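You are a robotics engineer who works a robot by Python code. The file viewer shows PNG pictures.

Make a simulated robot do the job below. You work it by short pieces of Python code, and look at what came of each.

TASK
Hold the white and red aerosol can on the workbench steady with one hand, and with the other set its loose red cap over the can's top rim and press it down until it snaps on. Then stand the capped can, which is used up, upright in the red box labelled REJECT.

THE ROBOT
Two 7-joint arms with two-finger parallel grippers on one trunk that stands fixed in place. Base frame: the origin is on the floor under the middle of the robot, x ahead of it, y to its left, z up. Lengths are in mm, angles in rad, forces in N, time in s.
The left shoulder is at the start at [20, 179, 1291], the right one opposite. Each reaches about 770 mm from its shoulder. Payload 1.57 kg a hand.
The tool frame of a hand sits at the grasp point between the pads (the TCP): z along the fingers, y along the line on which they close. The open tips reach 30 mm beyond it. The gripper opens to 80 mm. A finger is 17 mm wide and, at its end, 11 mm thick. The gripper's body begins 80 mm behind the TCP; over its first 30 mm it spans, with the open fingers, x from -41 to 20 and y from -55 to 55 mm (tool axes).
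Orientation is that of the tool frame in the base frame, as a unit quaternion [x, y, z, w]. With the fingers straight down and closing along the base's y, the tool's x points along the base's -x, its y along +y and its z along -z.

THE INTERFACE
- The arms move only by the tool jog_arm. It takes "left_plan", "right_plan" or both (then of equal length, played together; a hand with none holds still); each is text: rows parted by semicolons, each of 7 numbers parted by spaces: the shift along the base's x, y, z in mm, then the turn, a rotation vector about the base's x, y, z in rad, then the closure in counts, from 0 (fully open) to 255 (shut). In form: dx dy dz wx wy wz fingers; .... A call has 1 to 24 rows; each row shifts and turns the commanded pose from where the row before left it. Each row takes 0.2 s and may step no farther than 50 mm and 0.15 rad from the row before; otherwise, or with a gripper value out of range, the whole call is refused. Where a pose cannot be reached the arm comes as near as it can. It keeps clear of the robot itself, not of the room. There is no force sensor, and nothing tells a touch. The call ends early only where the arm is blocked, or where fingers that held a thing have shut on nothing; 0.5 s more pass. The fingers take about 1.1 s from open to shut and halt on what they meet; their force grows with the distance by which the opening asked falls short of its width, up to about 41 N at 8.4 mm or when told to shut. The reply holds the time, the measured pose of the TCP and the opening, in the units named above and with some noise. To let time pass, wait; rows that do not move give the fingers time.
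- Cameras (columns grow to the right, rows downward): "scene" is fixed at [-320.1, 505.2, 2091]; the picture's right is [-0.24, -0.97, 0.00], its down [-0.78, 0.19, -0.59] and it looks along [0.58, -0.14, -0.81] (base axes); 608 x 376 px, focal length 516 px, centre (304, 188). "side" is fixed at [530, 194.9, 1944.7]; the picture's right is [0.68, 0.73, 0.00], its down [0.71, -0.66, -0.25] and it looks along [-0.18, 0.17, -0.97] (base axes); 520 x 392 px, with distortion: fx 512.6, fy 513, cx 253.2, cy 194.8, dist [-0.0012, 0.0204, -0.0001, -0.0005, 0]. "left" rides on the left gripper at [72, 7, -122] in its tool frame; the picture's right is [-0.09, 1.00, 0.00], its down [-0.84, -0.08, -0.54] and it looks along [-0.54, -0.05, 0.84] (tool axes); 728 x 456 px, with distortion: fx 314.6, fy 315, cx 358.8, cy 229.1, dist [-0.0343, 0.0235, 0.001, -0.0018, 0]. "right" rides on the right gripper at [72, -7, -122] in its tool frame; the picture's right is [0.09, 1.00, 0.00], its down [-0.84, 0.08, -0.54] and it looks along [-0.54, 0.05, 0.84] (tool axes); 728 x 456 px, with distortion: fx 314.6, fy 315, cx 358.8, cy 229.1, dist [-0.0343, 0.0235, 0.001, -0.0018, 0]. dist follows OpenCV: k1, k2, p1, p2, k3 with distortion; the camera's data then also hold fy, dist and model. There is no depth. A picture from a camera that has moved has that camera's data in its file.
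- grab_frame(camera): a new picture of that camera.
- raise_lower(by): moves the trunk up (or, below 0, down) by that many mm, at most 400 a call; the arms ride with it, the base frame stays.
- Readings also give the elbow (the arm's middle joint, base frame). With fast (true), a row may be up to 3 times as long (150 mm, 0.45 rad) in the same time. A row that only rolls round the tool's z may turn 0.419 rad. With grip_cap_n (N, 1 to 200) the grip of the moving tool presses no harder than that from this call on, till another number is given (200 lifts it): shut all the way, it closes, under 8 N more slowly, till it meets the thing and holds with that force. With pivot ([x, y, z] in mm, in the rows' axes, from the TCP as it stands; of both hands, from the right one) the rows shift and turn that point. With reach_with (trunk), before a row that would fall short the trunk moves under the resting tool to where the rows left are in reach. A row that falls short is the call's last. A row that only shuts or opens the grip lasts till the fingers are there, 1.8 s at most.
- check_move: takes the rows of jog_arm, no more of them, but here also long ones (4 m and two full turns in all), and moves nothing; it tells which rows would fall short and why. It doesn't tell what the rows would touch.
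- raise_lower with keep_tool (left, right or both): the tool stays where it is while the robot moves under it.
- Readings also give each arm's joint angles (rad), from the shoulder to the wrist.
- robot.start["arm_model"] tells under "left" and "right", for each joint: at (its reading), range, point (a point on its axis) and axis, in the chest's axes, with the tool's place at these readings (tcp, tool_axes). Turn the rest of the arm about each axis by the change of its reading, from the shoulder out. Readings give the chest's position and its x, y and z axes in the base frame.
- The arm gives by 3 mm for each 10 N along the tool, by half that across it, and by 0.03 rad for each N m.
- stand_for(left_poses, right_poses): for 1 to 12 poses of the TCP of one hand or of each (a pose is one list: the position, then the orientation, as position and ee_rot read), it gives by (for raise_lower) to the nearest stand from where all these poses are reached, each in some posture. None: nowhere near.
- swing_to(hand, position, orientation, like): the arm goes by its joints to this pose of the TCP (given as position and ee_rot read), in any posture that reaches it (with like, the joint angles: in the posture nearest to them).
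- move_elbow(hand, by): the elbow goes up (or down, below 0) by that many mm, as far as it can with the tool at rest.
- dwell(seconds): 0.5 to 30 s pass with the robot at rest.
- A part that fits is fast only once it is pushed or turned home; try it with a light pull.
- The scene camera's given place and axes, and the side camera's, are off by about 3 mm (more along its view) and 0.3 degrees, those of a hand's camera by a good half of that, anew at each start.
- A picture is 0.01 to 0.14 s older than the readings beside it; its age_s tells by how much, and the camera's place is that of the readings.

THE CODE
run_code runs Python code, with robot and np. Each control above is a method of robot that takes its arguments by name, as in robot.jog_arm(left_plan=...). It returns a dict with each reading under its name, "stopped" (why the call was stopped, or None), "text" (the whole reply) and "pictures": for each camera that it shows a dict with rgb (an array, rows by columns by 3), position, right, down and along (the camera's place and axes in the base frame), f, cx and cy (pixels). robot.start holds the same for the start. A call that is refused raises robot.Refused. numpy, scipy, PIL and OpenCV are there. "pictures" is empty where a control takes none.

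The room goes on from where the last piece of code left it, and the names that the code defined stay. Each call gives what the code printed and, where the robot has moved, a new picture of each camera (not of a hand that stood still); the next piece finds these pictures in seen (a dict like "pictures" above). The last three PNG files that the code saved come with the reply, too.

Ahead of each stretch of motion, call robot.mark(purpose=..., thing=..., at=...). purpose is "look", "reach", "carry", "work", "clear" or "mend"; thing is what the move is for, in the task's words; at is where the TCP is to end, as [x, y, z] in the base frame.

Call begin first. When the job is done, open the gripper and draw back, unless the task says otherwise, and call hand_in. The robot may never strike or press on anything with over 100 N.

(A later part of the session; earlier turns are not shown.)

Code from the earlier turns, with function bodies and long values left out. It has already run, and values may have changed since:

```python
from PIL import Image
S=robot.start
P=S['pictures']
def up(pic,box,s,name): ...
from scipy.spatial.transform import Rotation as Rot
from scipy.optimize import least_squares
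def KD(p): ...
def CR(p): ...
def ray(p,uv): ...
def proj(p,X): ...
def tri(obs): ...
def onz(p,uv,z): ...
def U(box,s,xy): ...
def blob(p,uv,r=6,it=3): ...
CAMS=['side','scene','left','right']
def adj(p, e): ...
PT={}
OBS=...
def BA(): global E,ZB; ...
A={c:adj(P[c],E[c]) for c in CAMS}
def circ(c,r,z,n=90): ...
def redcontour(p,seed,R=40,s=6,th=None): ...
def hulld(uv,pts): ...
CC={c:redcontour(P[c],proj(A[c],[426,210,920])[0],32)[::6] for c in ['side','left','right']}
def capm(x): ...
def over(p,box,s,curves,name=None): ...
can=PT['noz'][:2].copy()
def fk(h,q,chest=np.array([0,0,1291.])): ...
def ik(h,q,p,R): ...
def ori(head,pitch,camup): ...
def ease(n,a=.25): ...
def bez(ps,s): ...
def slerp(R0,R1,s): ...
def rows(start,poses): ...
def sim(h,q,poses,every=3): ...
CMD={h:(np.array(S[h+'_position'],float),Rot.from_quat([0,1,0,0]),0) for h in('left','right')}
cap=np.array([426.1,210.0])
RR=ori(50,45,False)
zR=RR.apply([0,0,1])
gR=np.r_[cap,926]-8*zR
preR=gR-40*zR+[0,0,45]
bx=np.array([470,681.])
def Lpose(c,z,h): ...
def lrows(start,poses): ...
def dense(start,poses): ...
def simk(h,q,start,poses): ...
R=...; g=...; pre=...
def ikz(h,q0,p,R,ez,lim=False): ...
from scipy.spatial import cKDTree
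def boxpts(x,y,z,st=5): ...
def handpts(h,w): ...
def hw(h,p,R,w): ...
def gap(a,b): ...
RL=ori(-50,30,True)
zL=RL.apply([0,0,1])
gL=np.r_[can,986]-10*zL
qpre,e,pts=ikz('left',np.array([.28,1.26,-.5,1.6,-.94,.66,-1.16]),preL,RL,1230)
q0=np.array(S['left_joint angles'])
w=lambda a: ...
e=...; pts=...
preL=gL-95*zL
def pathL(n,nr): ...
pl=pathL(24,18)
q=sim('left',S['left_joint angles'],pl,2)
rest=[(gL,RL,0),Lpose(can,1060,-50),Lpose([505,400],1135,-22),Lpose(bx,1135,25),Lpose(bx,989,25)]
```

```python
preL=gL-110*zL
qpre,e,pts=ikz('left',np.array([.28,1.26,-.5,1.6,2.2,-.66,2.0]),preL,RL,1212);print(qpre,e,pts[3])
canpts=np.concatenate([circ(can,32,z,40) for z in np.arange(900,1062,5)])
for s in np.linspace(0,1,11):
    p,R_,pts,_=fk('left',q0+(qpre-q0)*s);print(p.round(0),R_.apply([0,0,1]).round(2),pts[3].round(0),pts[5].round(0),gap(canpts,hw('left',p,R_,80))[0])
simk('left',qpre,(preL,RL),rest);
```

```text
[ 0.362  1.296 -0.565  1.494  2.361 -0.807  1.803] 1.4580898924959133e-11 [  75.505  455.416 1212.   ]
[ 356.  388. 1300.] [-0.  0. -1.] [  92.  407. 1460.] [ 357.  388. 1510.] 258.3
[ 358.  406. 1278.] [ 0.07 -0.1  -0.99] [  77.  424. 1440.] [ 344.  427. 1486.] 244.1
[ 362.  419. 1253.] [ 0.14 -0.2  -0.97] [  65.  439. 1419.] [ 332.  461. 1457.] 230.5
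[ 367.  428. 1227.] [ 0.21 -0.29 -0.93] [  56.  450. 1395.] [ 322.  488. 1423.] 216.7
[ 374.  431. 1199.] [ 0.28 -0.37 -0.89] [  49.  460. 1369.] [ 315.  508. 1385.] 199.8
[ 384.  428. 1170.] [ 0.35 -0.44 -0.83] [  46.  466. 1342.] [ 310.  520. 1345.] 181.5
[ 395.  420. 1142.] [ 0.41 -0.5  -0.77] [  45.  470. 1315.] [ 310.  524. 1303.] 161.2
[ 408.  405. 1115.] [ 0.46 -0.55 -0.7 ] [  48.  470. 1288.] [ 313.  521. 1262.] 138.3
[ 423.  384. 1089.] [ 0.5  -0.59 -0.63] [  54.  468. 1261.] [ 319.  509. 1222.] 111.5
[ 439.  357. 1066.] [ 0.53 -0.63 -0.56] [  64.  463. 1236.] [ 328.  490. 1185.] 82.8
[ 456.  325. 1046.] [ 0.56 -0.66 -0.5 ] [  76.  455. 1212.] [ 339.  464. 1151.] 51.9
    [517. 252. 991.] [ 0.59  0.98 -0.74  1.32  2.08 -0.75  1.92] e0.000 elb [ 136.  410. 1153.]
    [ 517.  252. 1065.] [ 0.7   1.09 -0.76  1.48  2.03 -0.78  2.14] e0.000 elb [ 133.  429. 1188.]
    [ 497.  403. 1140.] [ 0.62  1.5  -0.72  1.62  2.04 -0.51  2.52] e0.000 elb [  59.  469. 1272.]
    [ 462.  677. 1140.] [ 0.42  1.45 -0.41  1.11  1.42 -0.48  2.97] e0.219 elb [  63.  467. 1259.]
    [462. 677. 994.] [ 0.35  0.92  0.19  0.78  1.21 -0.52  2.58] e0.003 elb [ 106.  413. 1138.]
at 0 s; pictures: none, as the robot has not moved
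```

```python
robot.mark(purpose="reach",thing="white and red aerosol can",at=[float(a) for a in gL])
r=robot.swing_to(hand='left',position=[float(a) for a in preL],orientation=[float(a) for a in RL.as_quat()],like=[float(a) for a in qpre])
print(r['text'])
if r['stopped'] is None:
    CMD['left']=(preL,RL,0)
    pr=[(bez([CMD['right'][0],preR-50*zR+[0,0,60],preR],s),slerp(CMD['right'][1],RR,s),0) for s in ease(12)]
    robot.mark(purpose="reach",thing="loose red cap",at=[float(a) for a in gR])
    r=robot.jog_arm(right_plan=rows(CMD['right'],pr));CMD['right']=pr[-1]
    print(r['text']);print(preL,preR,RL.as_quat(),RR.as_quat())
```

```text
t: 2.5
left_position: [454.7, 325.0, 1046.3]
left_ee_rot: [0.785, -0.365, 0.453, 0.212]
left_grip_width: 79.9
left_joint angles: [0.344, 1.292, -0.539, 1.497, 2.349, -0.81, 1.813]
left_elbow: [74.1, 456.0, 1209.3]
right_position: [399.3, 37.9, 1262.9]
right_ee_rot: [0.0, 1.0, 0.0, 0.0]
right_grip_width: 80.0
right_joint angles: [1.901, 0.157, -1.395, 1.346, -1.292, 1.857, -1.883]
right_elbow: [294.5, -196.6, 1390.9]
trunk travel left (down, up): [-344.0, 226.0]
chest position: [-1.1, 0.7, 1291.3]
chest axes: [[1.0, 0.0, 0.0001], [0.0, 1.0, 0.0], [-0.0001, 0.0, 1.0]]
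t: 5.3
left_position: [454.9, 325.5, 1045.8]
left_ee_rot: [0.784, -0.366, 0.454, 0.212]
left_grip_width: 79.9
left_joint angles: [0.344, 1.29, -0.539, 1.494, 2.347, -0.812, 1.81]
left_elbow: [74.1, 456.0, 1209.3]
right_position: [404.5, 183.0, 1005.7]
right_ee_rot: [-0.389, 0.838, 0.162, 0.347]
right_grip_width: 80.0
right_joint angles: [1.401, 0.126, -1.864, 1.737, -2.545, 0.838, -1.958]
right_elbow: [306.2, -189.3, 1232.2]
right joints allow a turn about the tool's z of: [5.934, -2.094]
trunk travel left (down, up): [-344.0, 226.0]
chest position: [-1.0, 0.6, 1291.6]
chest axes: [[1.0, 0.0, 0.0], [0.0, 1.0, 0.0001], [0.0, -0.0001, 1.0]]
[ 455.59   324.614 1046.   ] [ 404.283  184.    1004.941] [ 0.785 -0.366  0.453  0.211] [-0.39   0.837  0.162  0.347]
at 5 s; pictures: scene, right, left, side
```

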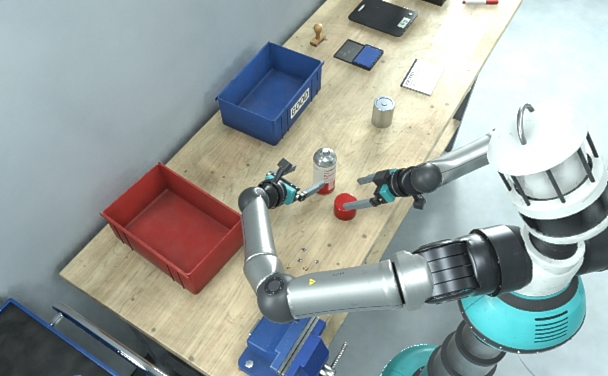

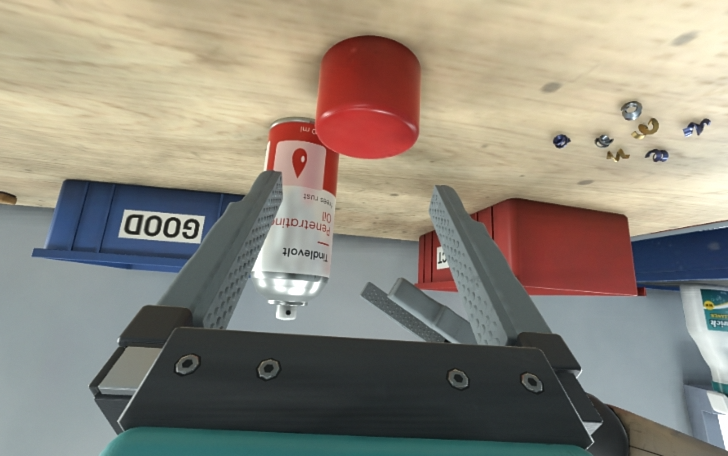

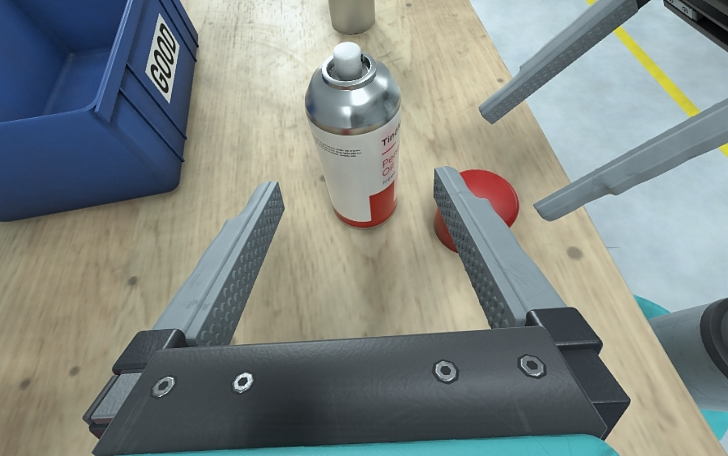

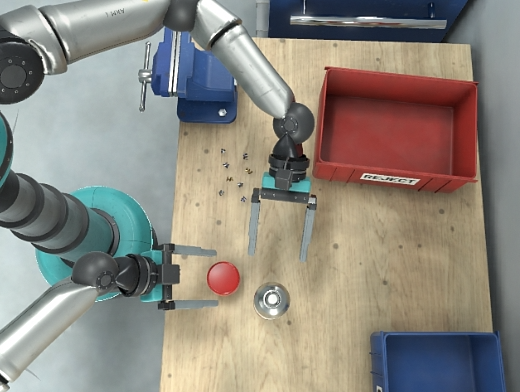

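```python
P2=dict(seen)
A2={c:adj(P2[c],E[c]) for c in CAMS}
for c in('left','right'):
    for n in PT:
        if n[0]=='k':
            q=proj(A2[c],PT[n])[0]
            if 0<q[0]<728 and 0<q[1]<456:
                u,s=blob(P2[c],q,10);print(c,n,q.round(1),None if u is None else (u-q).round(1),round(s))
cur=[circ(cap,32,ZB),circ(cap,32,938),circ(can,31.5,ZB),circ(can,31.5,1025),circ(can,8,1058.3)]
over(A2['right'],(230,20,440,330),4,cur,'a.png');over(A2['left'],(290,25,540,265),4,cur,'b.png');up(P2['right'],(235,240,345,330),9,'c.png')
```

```text
left k3 [612.1 392.4] None 0
left k4 [530.6 349.2] None 0
left k5 [572.6 251.8] [1.7 1. ] 31
left k6 [229.3 341.4] None 0
left k7 [132.5 280.5] [-0.1  0.7] 26
left k11 [176.8 310.7] None 0
right k2 [584.1 179.4] [0.4 2.6] 20
right k3 [682.4  32.7] None 0
right k4 [550.4  81.9] None 0
right k6 [393.6 192.3] [ 0.4 -0.2] 5
right k7 [336.8 206.6] [1.8 1.6] 5
right k10 [521.4 173. ] None 0
right k11 [363.4 200.4] None 0
at 5 s; pictures: a.png, b.png, c.png
```

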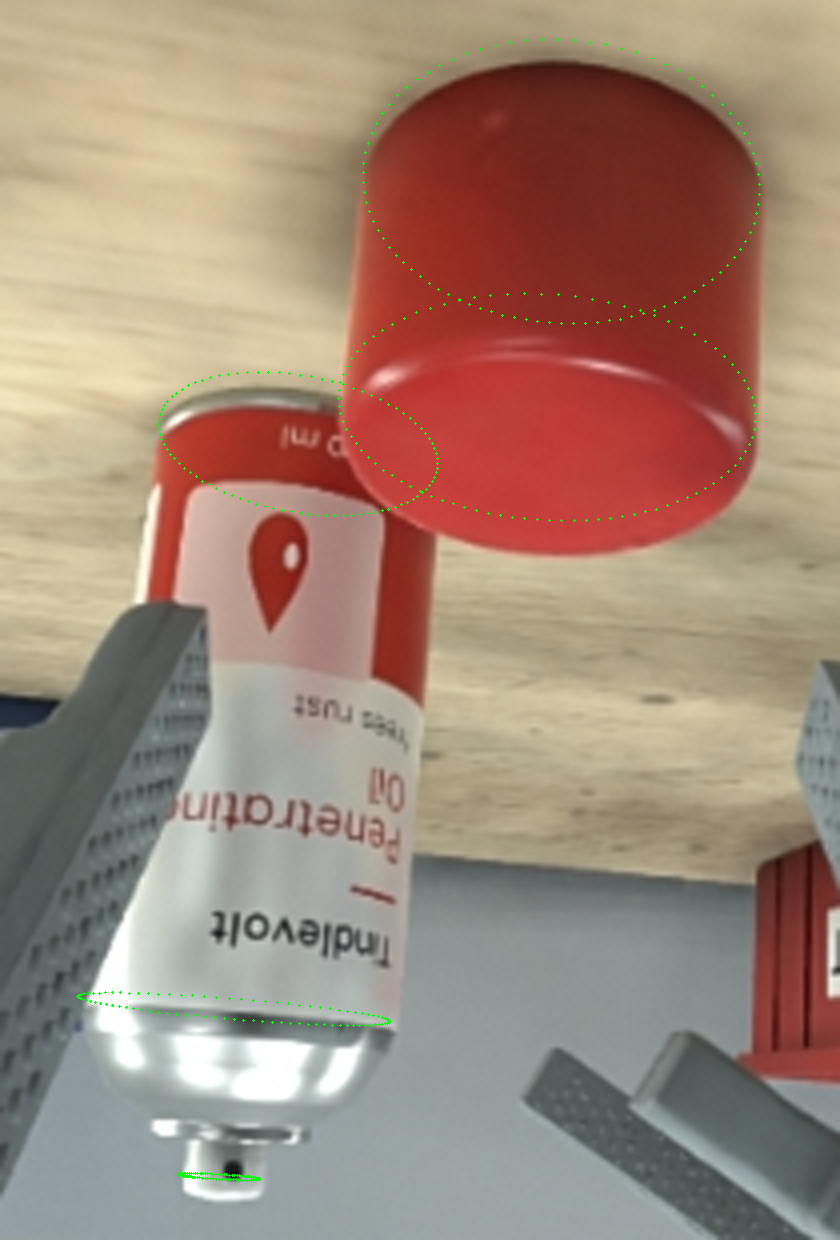

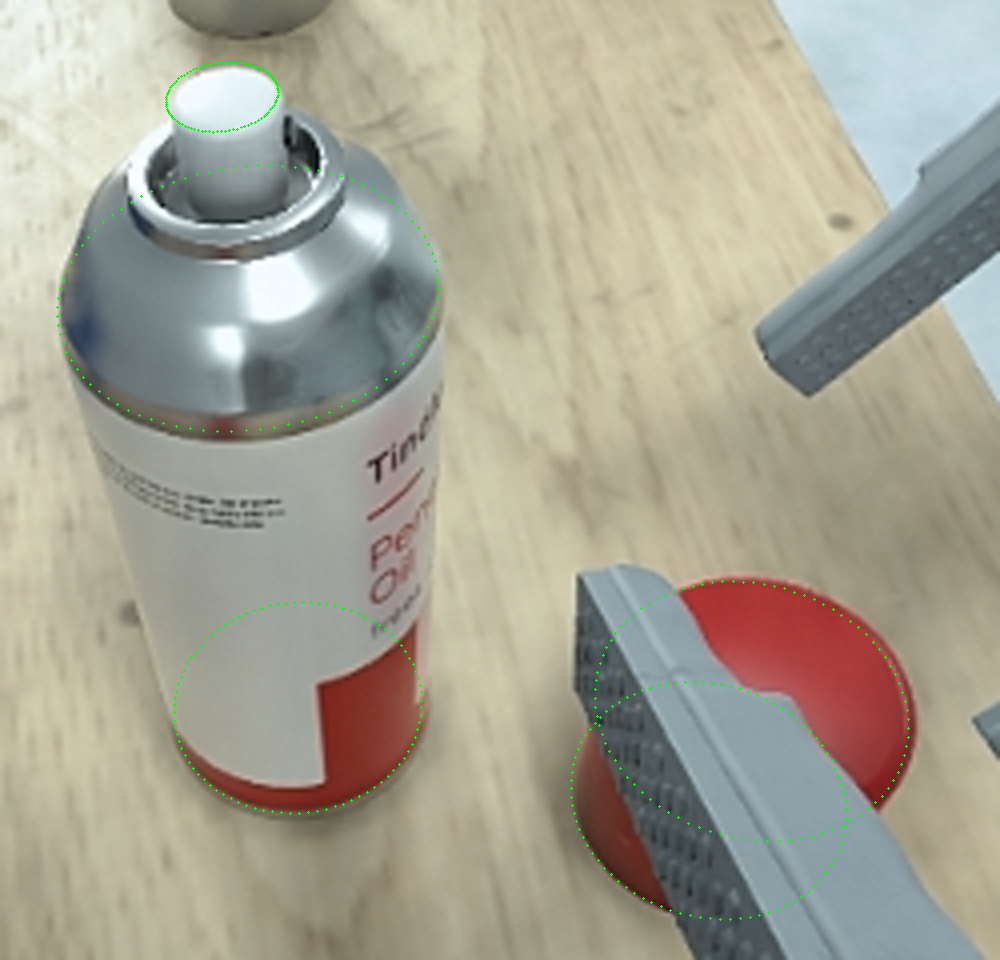

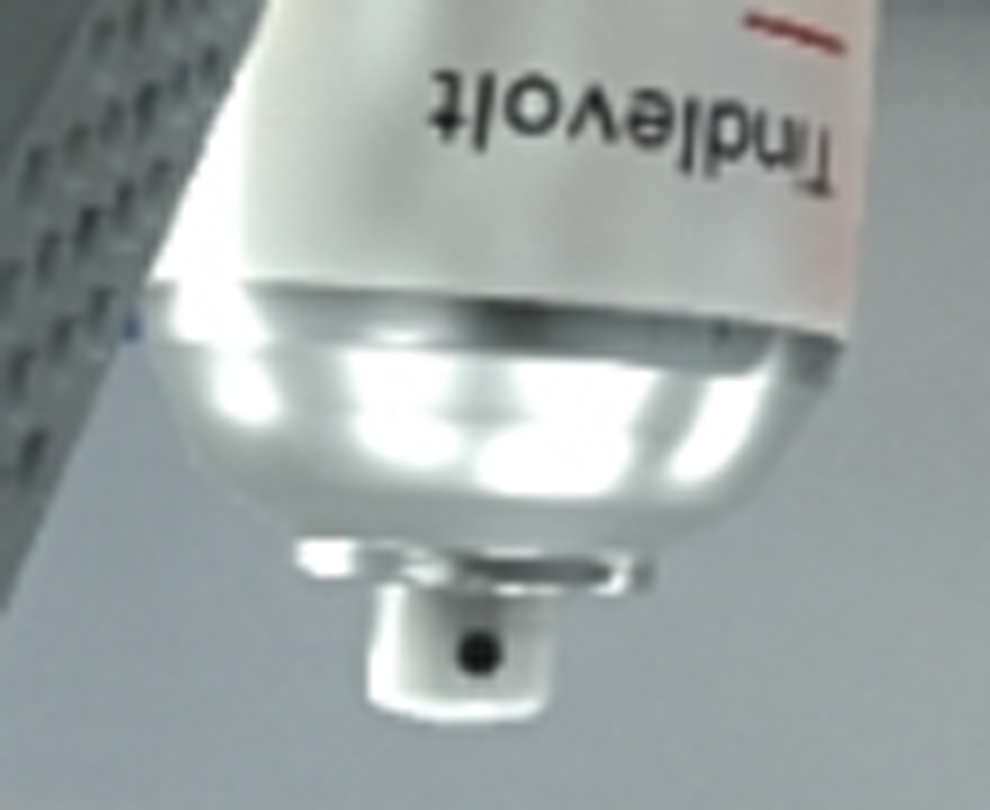

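```python
def add(c,p,n,uv,r=None,s=.5):
    u=np.array(uv,float) if r is None else blob(p,uv,r)[0]
    if u is None: print('miss',c,n);return
    OBS.append((c,p,n,u,s))
add('left',P2['left'],'k5',(574,253),12);add('left',P2['left'],'k7',(132,281),10)
add('right',P2['right'],'k2',(584,182),7);add('right',P2['right'],'k3',(684,39),14);add('right',P2['right'],'k4',(550,87),12);add('right',P2['right'],'k6',(394,194),4)
add('left',P2['left'],'noz',U((290,25),4,(226,96)));add('right',P2['right'],'noz',U((235,240),9,(457,718)))
BA()
A={c:adj(P[c],E[c]) for c in CAMS};A2={c:adj(P2[c],E[c]) for c in CAMS}
for c,p,n,u,s in OBS[-11:]: print(c,n,(proj(adj(p,E[c]),PT[n])[0]-u).round(1))
can=PT['noz'][:2].copy()
c2=redcontour(P2['right'],(368,96),72,4)[::8];c2=c2[(c2[:,0]>345)|(c2[:,1]<112)]
sets=[(A[c],CC[c],.5) for c in CC]+[(A2['right'],c2,1),(A2['scene'],redcontour(P2['scene'],(345,208),14)[::5],.0)]
sol=least_squares(lambda x:np.r_[np.concatenate([hulld(proj(a,capm(x)),c)*k for a,c,k in sets]),(x[3]-ZB)*2],[426,210,32,900,944,32],loss='soft_l1',f_scale=.5,diff_step=1e-4)
print(sol.x,np.std(sol.fun))
cur=[circ(sol.x,sol.x[2],sol.x[3]),circ(sol.x,sol.x[5],sol.x[4]-3),circ(can,31.5,ZB),circ(can,31.5,1026),circ(can,8,PT['noz'][2])]
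over(A2['right'],(230,20,440,330),4,cur,'a.png');over(A2['left'],(290,25,540,265),4,cur,'b.png');
```

```text
side [-0.702  0.276  2.116] [-0.058 -0.047  0.026]
scene [-0.12   0.079  1.567] [-0.126 -0.051  0.049]
left [ 1.254 -0.403  0.921] [ 0.057 -0.018 -0.014]
right [ 0.218 -1.232 -3.861] [0.161 0.168 0.076]
zb 900.0562770040706 0.5178304924545213 rms 0.6485456501992533 noz [ 520.112  245.558 1060.646] [0.672 0.691 0.52 ]
side noz [-0.2  0. ]
right noz [0.7 0.2]
scene noz [ 0.  -0.2]
left k5 [-0.2  0. ]
left k7 [0.2 0.2]
right k2 [0.1 0. ]
right k3 [-0.2  0. ]
right k4 [0.4 0.1]
right k6 [-0.2  0.3]
left noz [ 0.2 -0.2]
right noz [-0.2 -0.7]
[424.631 210.359  31.572 899.977 945.246  31.341] 0.19145135738456637
at 5 s; pictures: a.png, b.png
```

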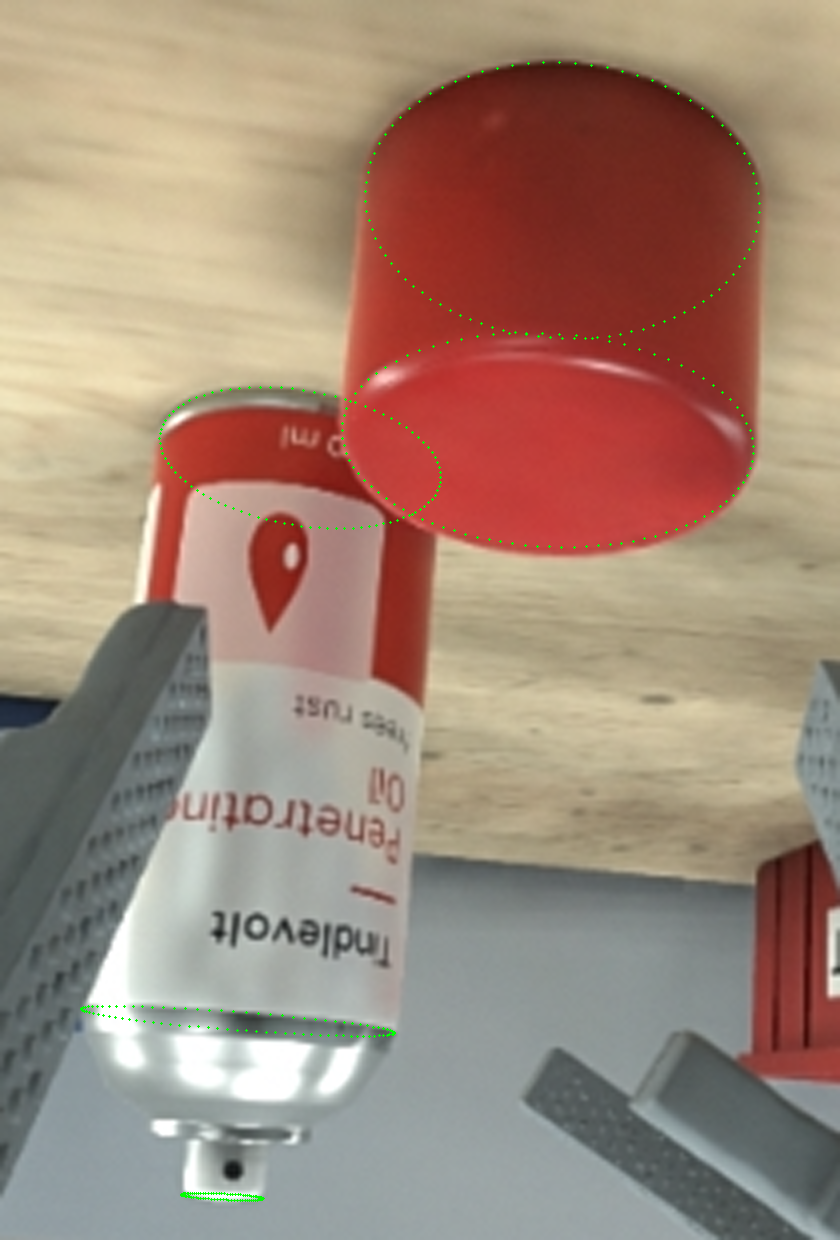

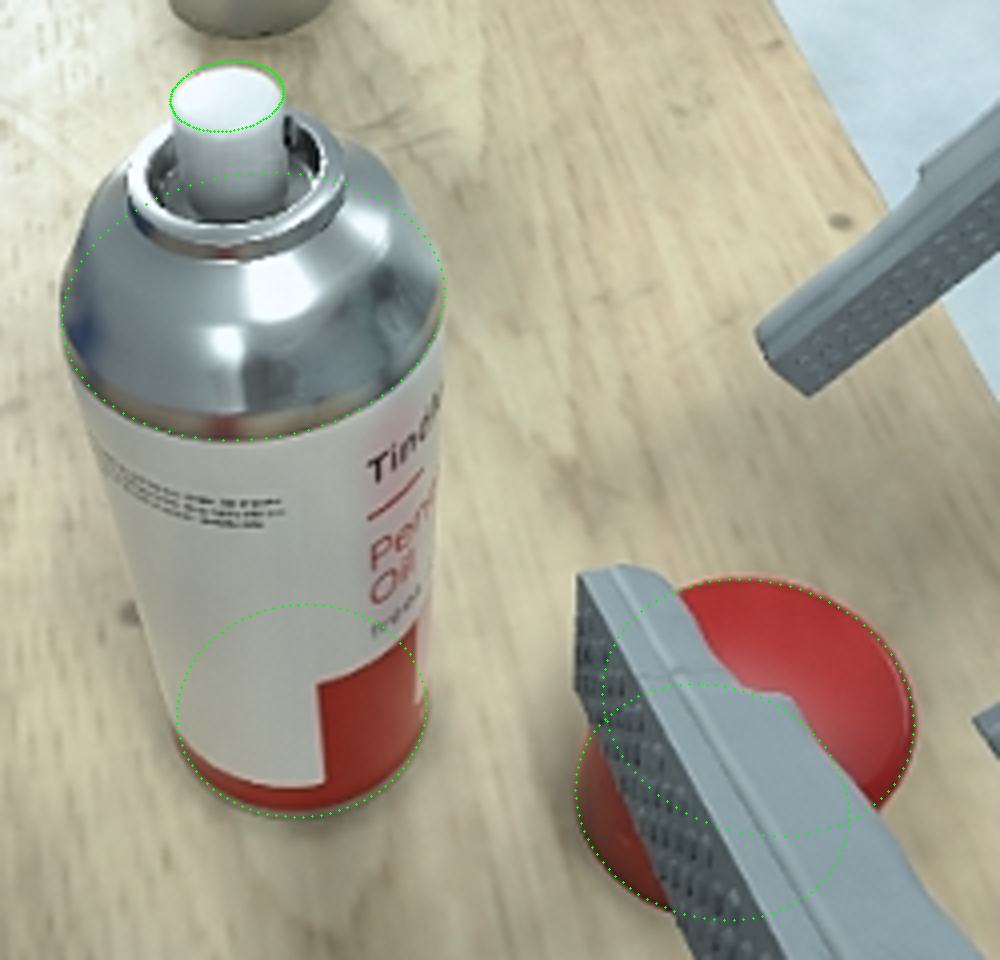

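```python
can=np.array([520.3,245.7]);cap=sol.x[:2].copy()
gL=np.r_[can,988]-10*zL; gR=np.r_[cap,929]-8*zR
def brief(r,hs=('left','right')):
    print('t',r['t'],'stopped',r['stopped'])
    for h in hs:
        p=np.array(r[h+'_position']);R=Rot.from_quat(r[h+'_ee_rot'])
        print(h,p,'err',(p-CMD[h][0]).round(1),(R*CMD[h][1].inv()).as_rotvec().round(3),'w',r[h+'_grip_width'],r[h+'_joint angles'],r[h+'_elbow'])
def go(h,poses,**k):
    r=robot.jog_arm(**{h+'_plan':rows(CMD[h],poses)},**k);CMD[h]=poses[-1];brief(r)
    if r['stopped'] is not None: print(r['text']);raise RuntimeError('stopped')
    return r
def line(h,p,n,g=None,a=.4):
    p0,R0,g0=CMD[h];return [(p0+(np.array(p)-p0)*s,R0,g0 if g is None else g) for s in ease(n,a)]
F=lambda p:[round(float(a),1) for a in p]
robot.mark(purpose="reach",thing="white and red aerosol can",at=F(gL))
r=go('left',line('left',gL,7)+[(gL,RL,0),(gL,RL,255)])
robot.mark(purpose="reach",thing="loose red cap",at=F(gR))
r=go('right',line('right',gR,6)+[(gR,RR,0),(gR,RR,255)])
```

```text
t 8.3 stopped None
left [514.5 252.4 993.9] err [-0.2  0.1  0.9] [-0.001  0.001 -0.001] w 0.0 [0.565, 0.979, -0.707, 1.34, 2.063, -0.756, 1.932] [132.1, 415.4, 1153.8]
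right [ 404.4  183.  1005.7] err [ 0.1 -1.   0.8] [ 0.002  0.001 -0.005] w 80.0 [1.401, 0.126, -1.864, 1.737, -2.543, 0.84, -1.958] [306.2, -189.3, 1232.2]
t 10.9 stopped None
left [514.5 252.3 993.9] err [-0.2 -0.   0.9] [-0.001  0.001 -0.001] w 0.0 [0.565, 0.979, -0.707, 1.34, 2.063, -0.756, 1.932] [132.1, 415.4, 1153.8]
right [420.9 206.3 935.1] err [-0.1  0.3  0.4] [ 0.     0.003 -0.003] w 64.6 [1.248, 0.007, -1.918, 1.443, -2.635, 0.691, -1.983] [291.9, -156.4, 1191.2]
at 11 s; pictures: scene, right, left, side
```

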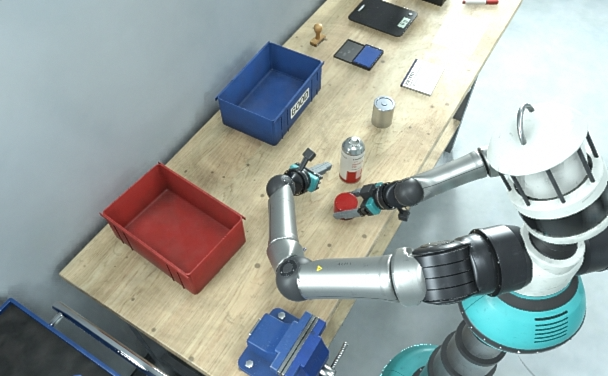

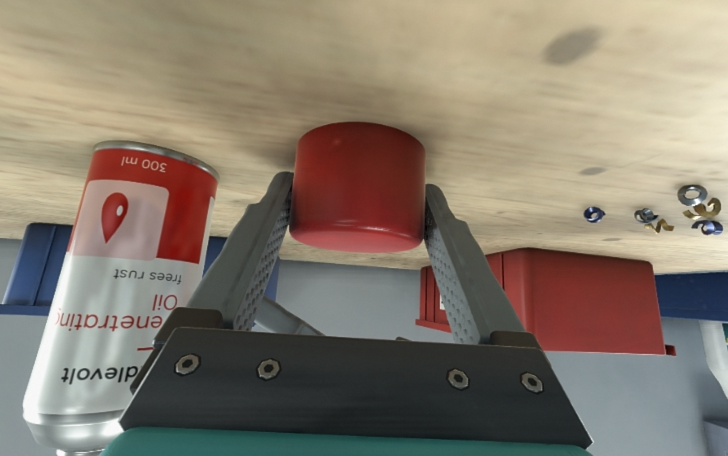

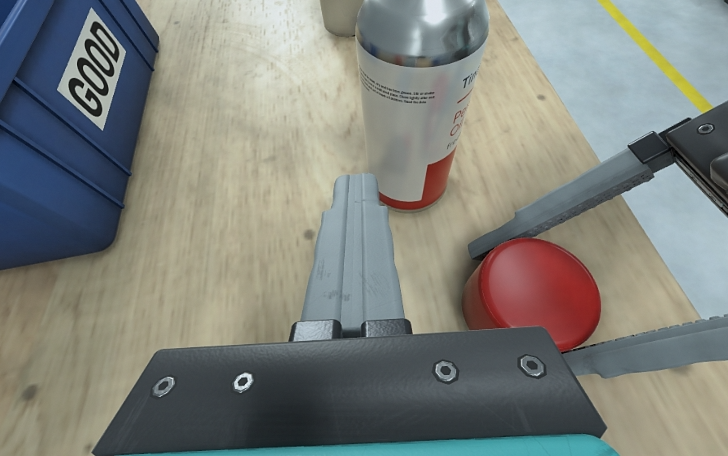

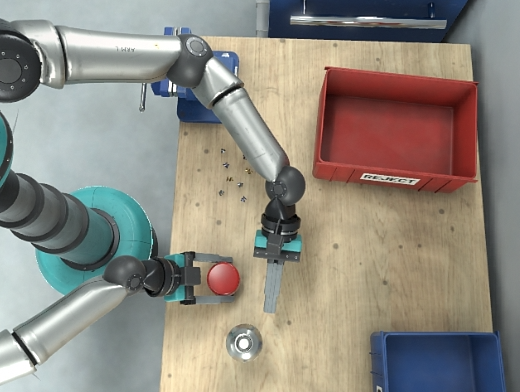

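```python
P3=dict(seen);A3={c:adj(P3[c],E[c]) for c in CAMS}
def grab(c): return adj(robot.grab_frame(camera=c)['pictures'][c],E[c])
sd=grab('side')
print(tri([(A3['side'],(244,343)),(A3['scene'],(355.5,138.5))]),onz(A3['side'],(244,343),1060.7))
can_old=can.copy()
can=onz(A3['side'],(244,343),1060.7)[:2]
def cancur(c): return [circ(c,31.3,ZB),circ(c,31.3,1026),circ(c,8,1060.7)]
capcur=[circ(cap,31.5,900),circ(cap,31.4,942)]
over(A3['right'],(0,100,460,456),3,cancur(can)+capcur,'a.png');over(A3['left'],(300,0,640,370),3,cancur(can)+capcur,'b.png')
Image.fromarray(np.hstack([over(A3['side'],(210,300,290,380),8,cancur(can)),over(sd,(210,300,290,380),8,cancur(can))])).save('c.png')
```

```text
(array([ 539.407,  159.69 , 1059.544]), [array([-1.6,  0.7]), array([-1.1, -0.1])]) [ 540.361  162.375 1060.7  ]
at 11 s; pictures: a.png, b.png, c.png
```

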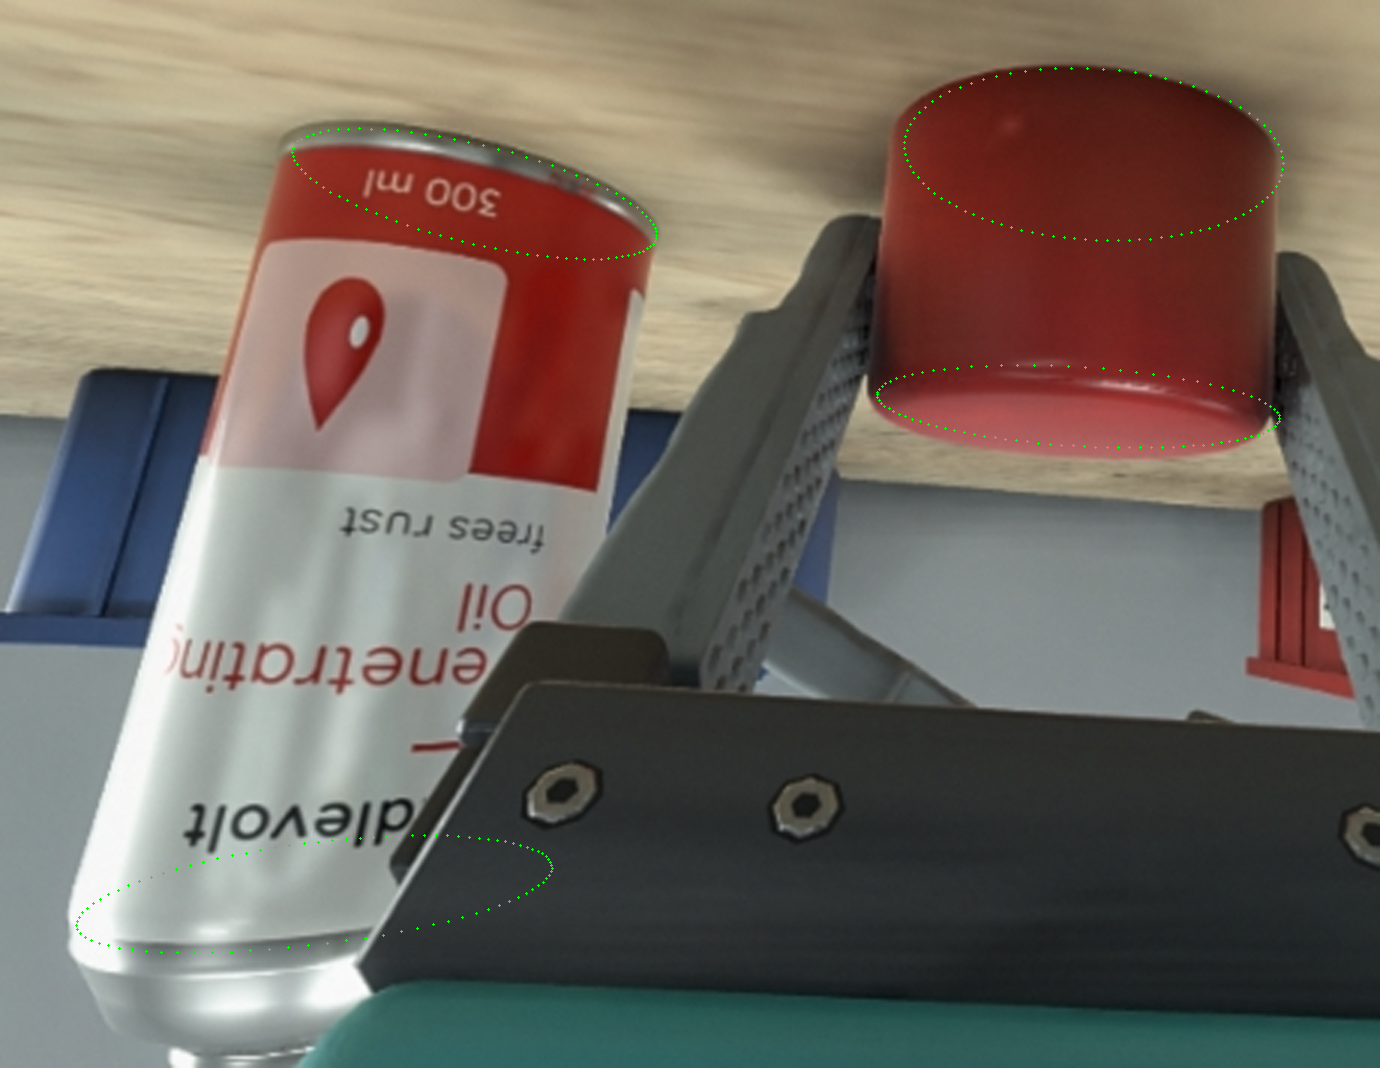

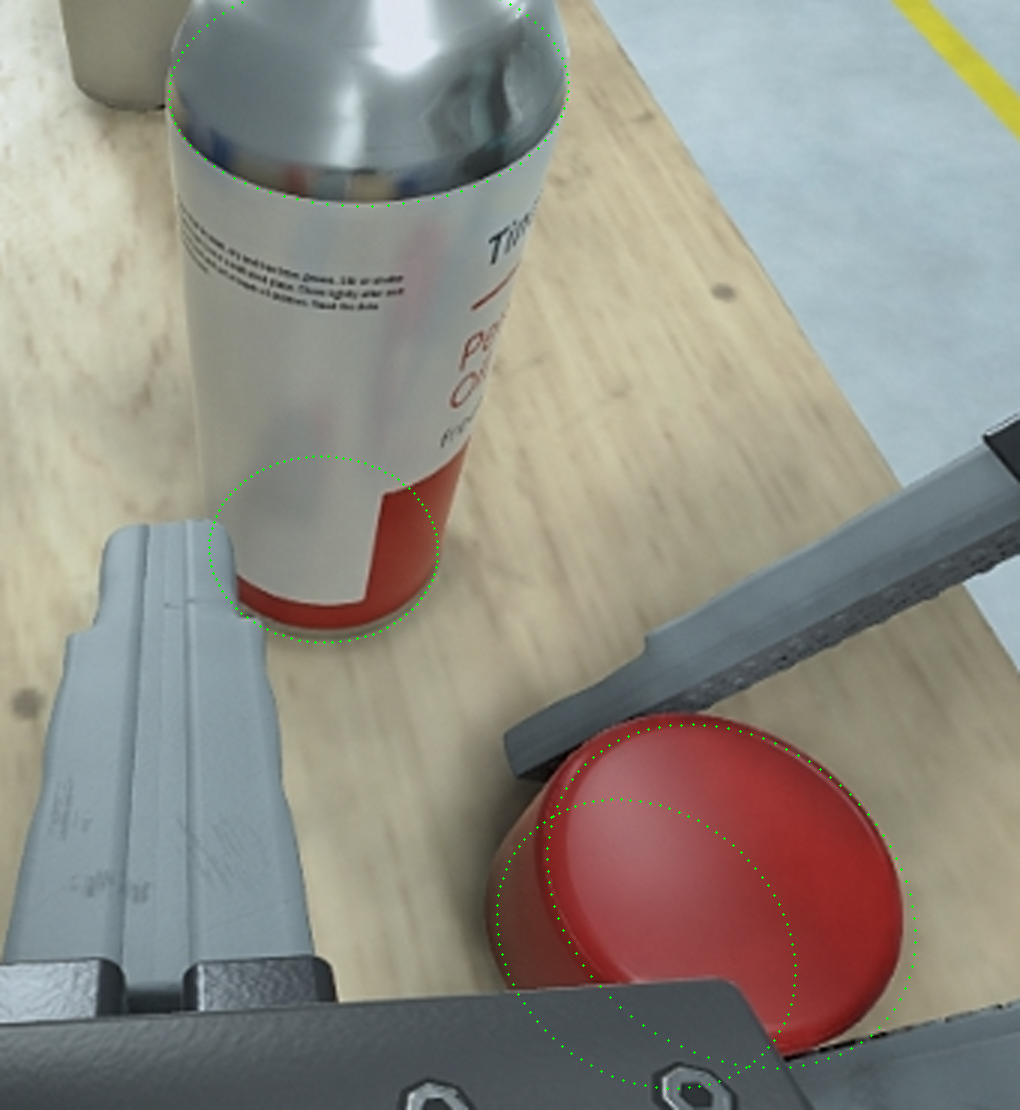

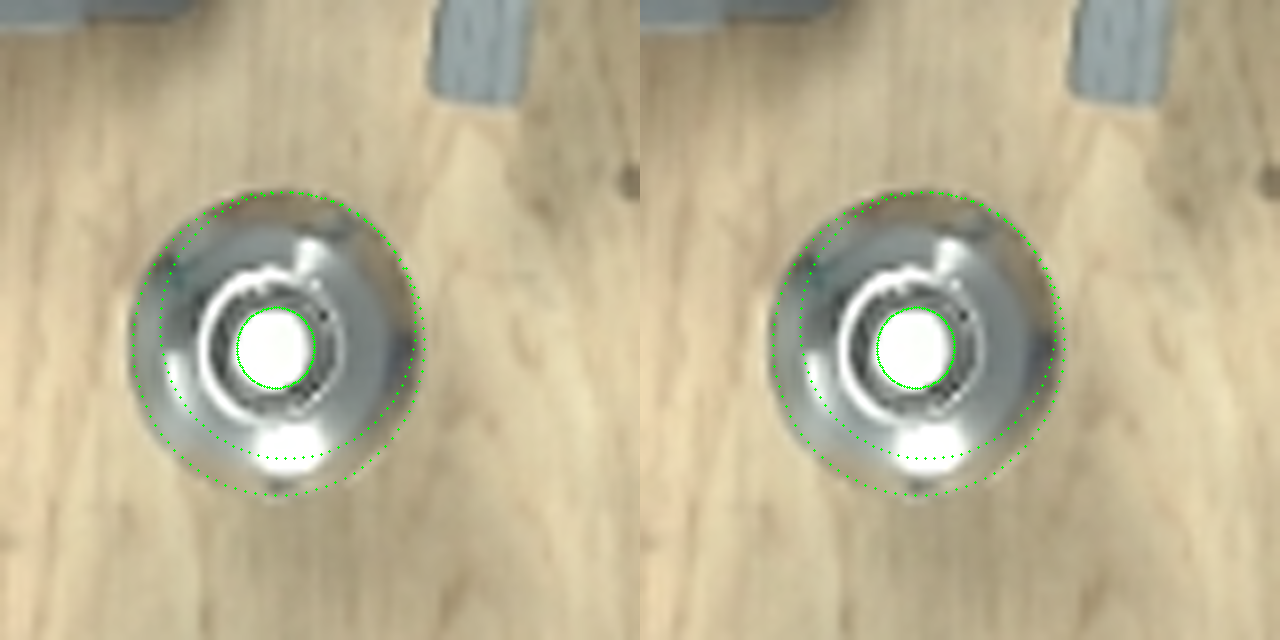

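```python
can=np.array([540.9,161.8])
hL=np.array([np.cos(np.radians(-50)),np.sin(np.radians(-50)),0]);latL=np.array([-hL[1],hL[0],0])
gL=np.r_[can,988]-5*zL
p0=CMD['left'][0];d=gL-p0;dl=latL*(d@latL);df=d-dl
s1=np.r_[ease(7,.45),np.ones(6)];s2=np.r_[np.zeros(5),ease(8,.45)]
pl=[(p0+dl*a+df*b,RL,0) for a,b in zip(s1,s2)]
rh=hw('right',CMD['right'][0],RR,64);canpts=np.concatenate([circ(can,31.5,z,60) for z in np.arange(900,1030,4)])
gs=[(gap(rh,hw('left',p,RL,80))[0],gap(canpts,hw('left',p,RL,80))[0]) for p,_,_ in pl];print(np.array(gs).T)
t=robot.check_move(left_plan=rows(CMD['left'],pl))['text'];print(t)
if np.min(gs)>6 and t.startswith('every'):
    robot.mark(purpose="mend",thing="white and red aerosol can",at=F(gL))
    r=go('left',pl)
```

```text
[[46.5 42.4 35.7 29.1 23.7 19.7 20.5 25.  28.9 30.7 31.1 31.4 31.6]
 [24.7 25.3 27.1 29.8 33.3 33.5 27.6 18.6 11.2  8.6  8.6  8.5  8.7]]
every row is in reach
t 13.8 stopped None
left [538.5 164.9 989.7] err [ 0.4 -0.2 -0.8] [-0.001  0.001 -0.001] w 80.2 [0.679, 0.843, -0.859, 1.408, 1.813, -0.613, 2.208] [166.6, 382.8, 1139.2]
right [420.9 206.3 935.1] err [-0.1  0.3  0.4] [ 0.002  0.003 -0.   ] w 64.6 [1.248, 0.007, -1.918, 1.443, -2.635, 0.693, -1.983] [291.9, -156.4, 1191.2]
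at 14 s; pictures: scene, left, side
```

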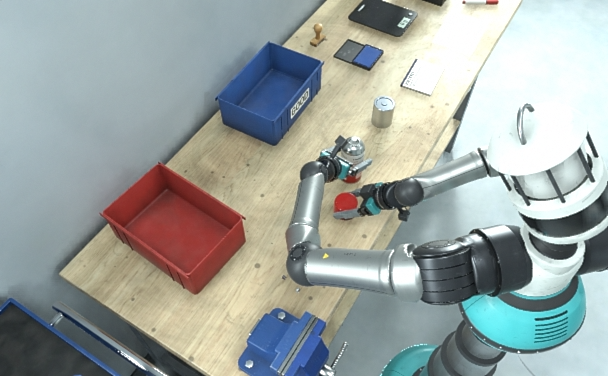

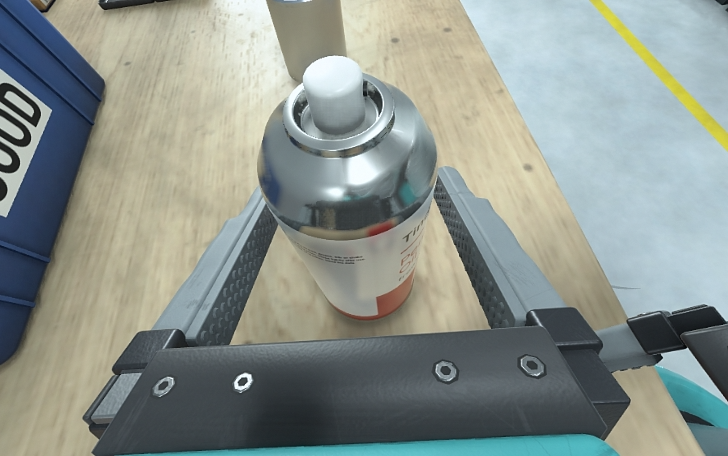

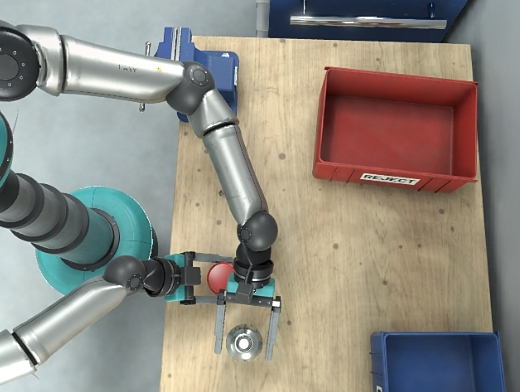

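```python
P4=dict(seen)
robot.mark(purpose="reach",thing="white and red aerosol can",at=F(gL))
r=go('left',[(gL,RL,255)])
l=grab('left');rr=grab('right')
over(l,(230,40,480,340),4,cancur(can),'a.png');over(rr,(0,100,460,456),3,cancur(can)+capcur,'b.png');over(grab('side'),(130,230,300,380),6,cancur(can),'c.png');
```

```text
t 15.0 stopped None
left [538.5 165.  989.8] err [ 0.4 -0.1 -0.7] [0.001 0.    0.   ] w 64.9 [0.679, 0.843, -0.859, 1.408, 1.813, -0.613, 2.208] [166.6, 382.8, 1139.2]
right [420.9 206.2 935.1] err [-0.1  0.2  0.4] [ 0.001  0.003 -0.003] w 64.6 [1.248, 0.007, -1.918, 1.443, -2.635, 0.693, -1.983] [291.9, -156.4, 1191.2]
at 15 s; pictures: scene, left, side, a.png, b.png, c.png
```

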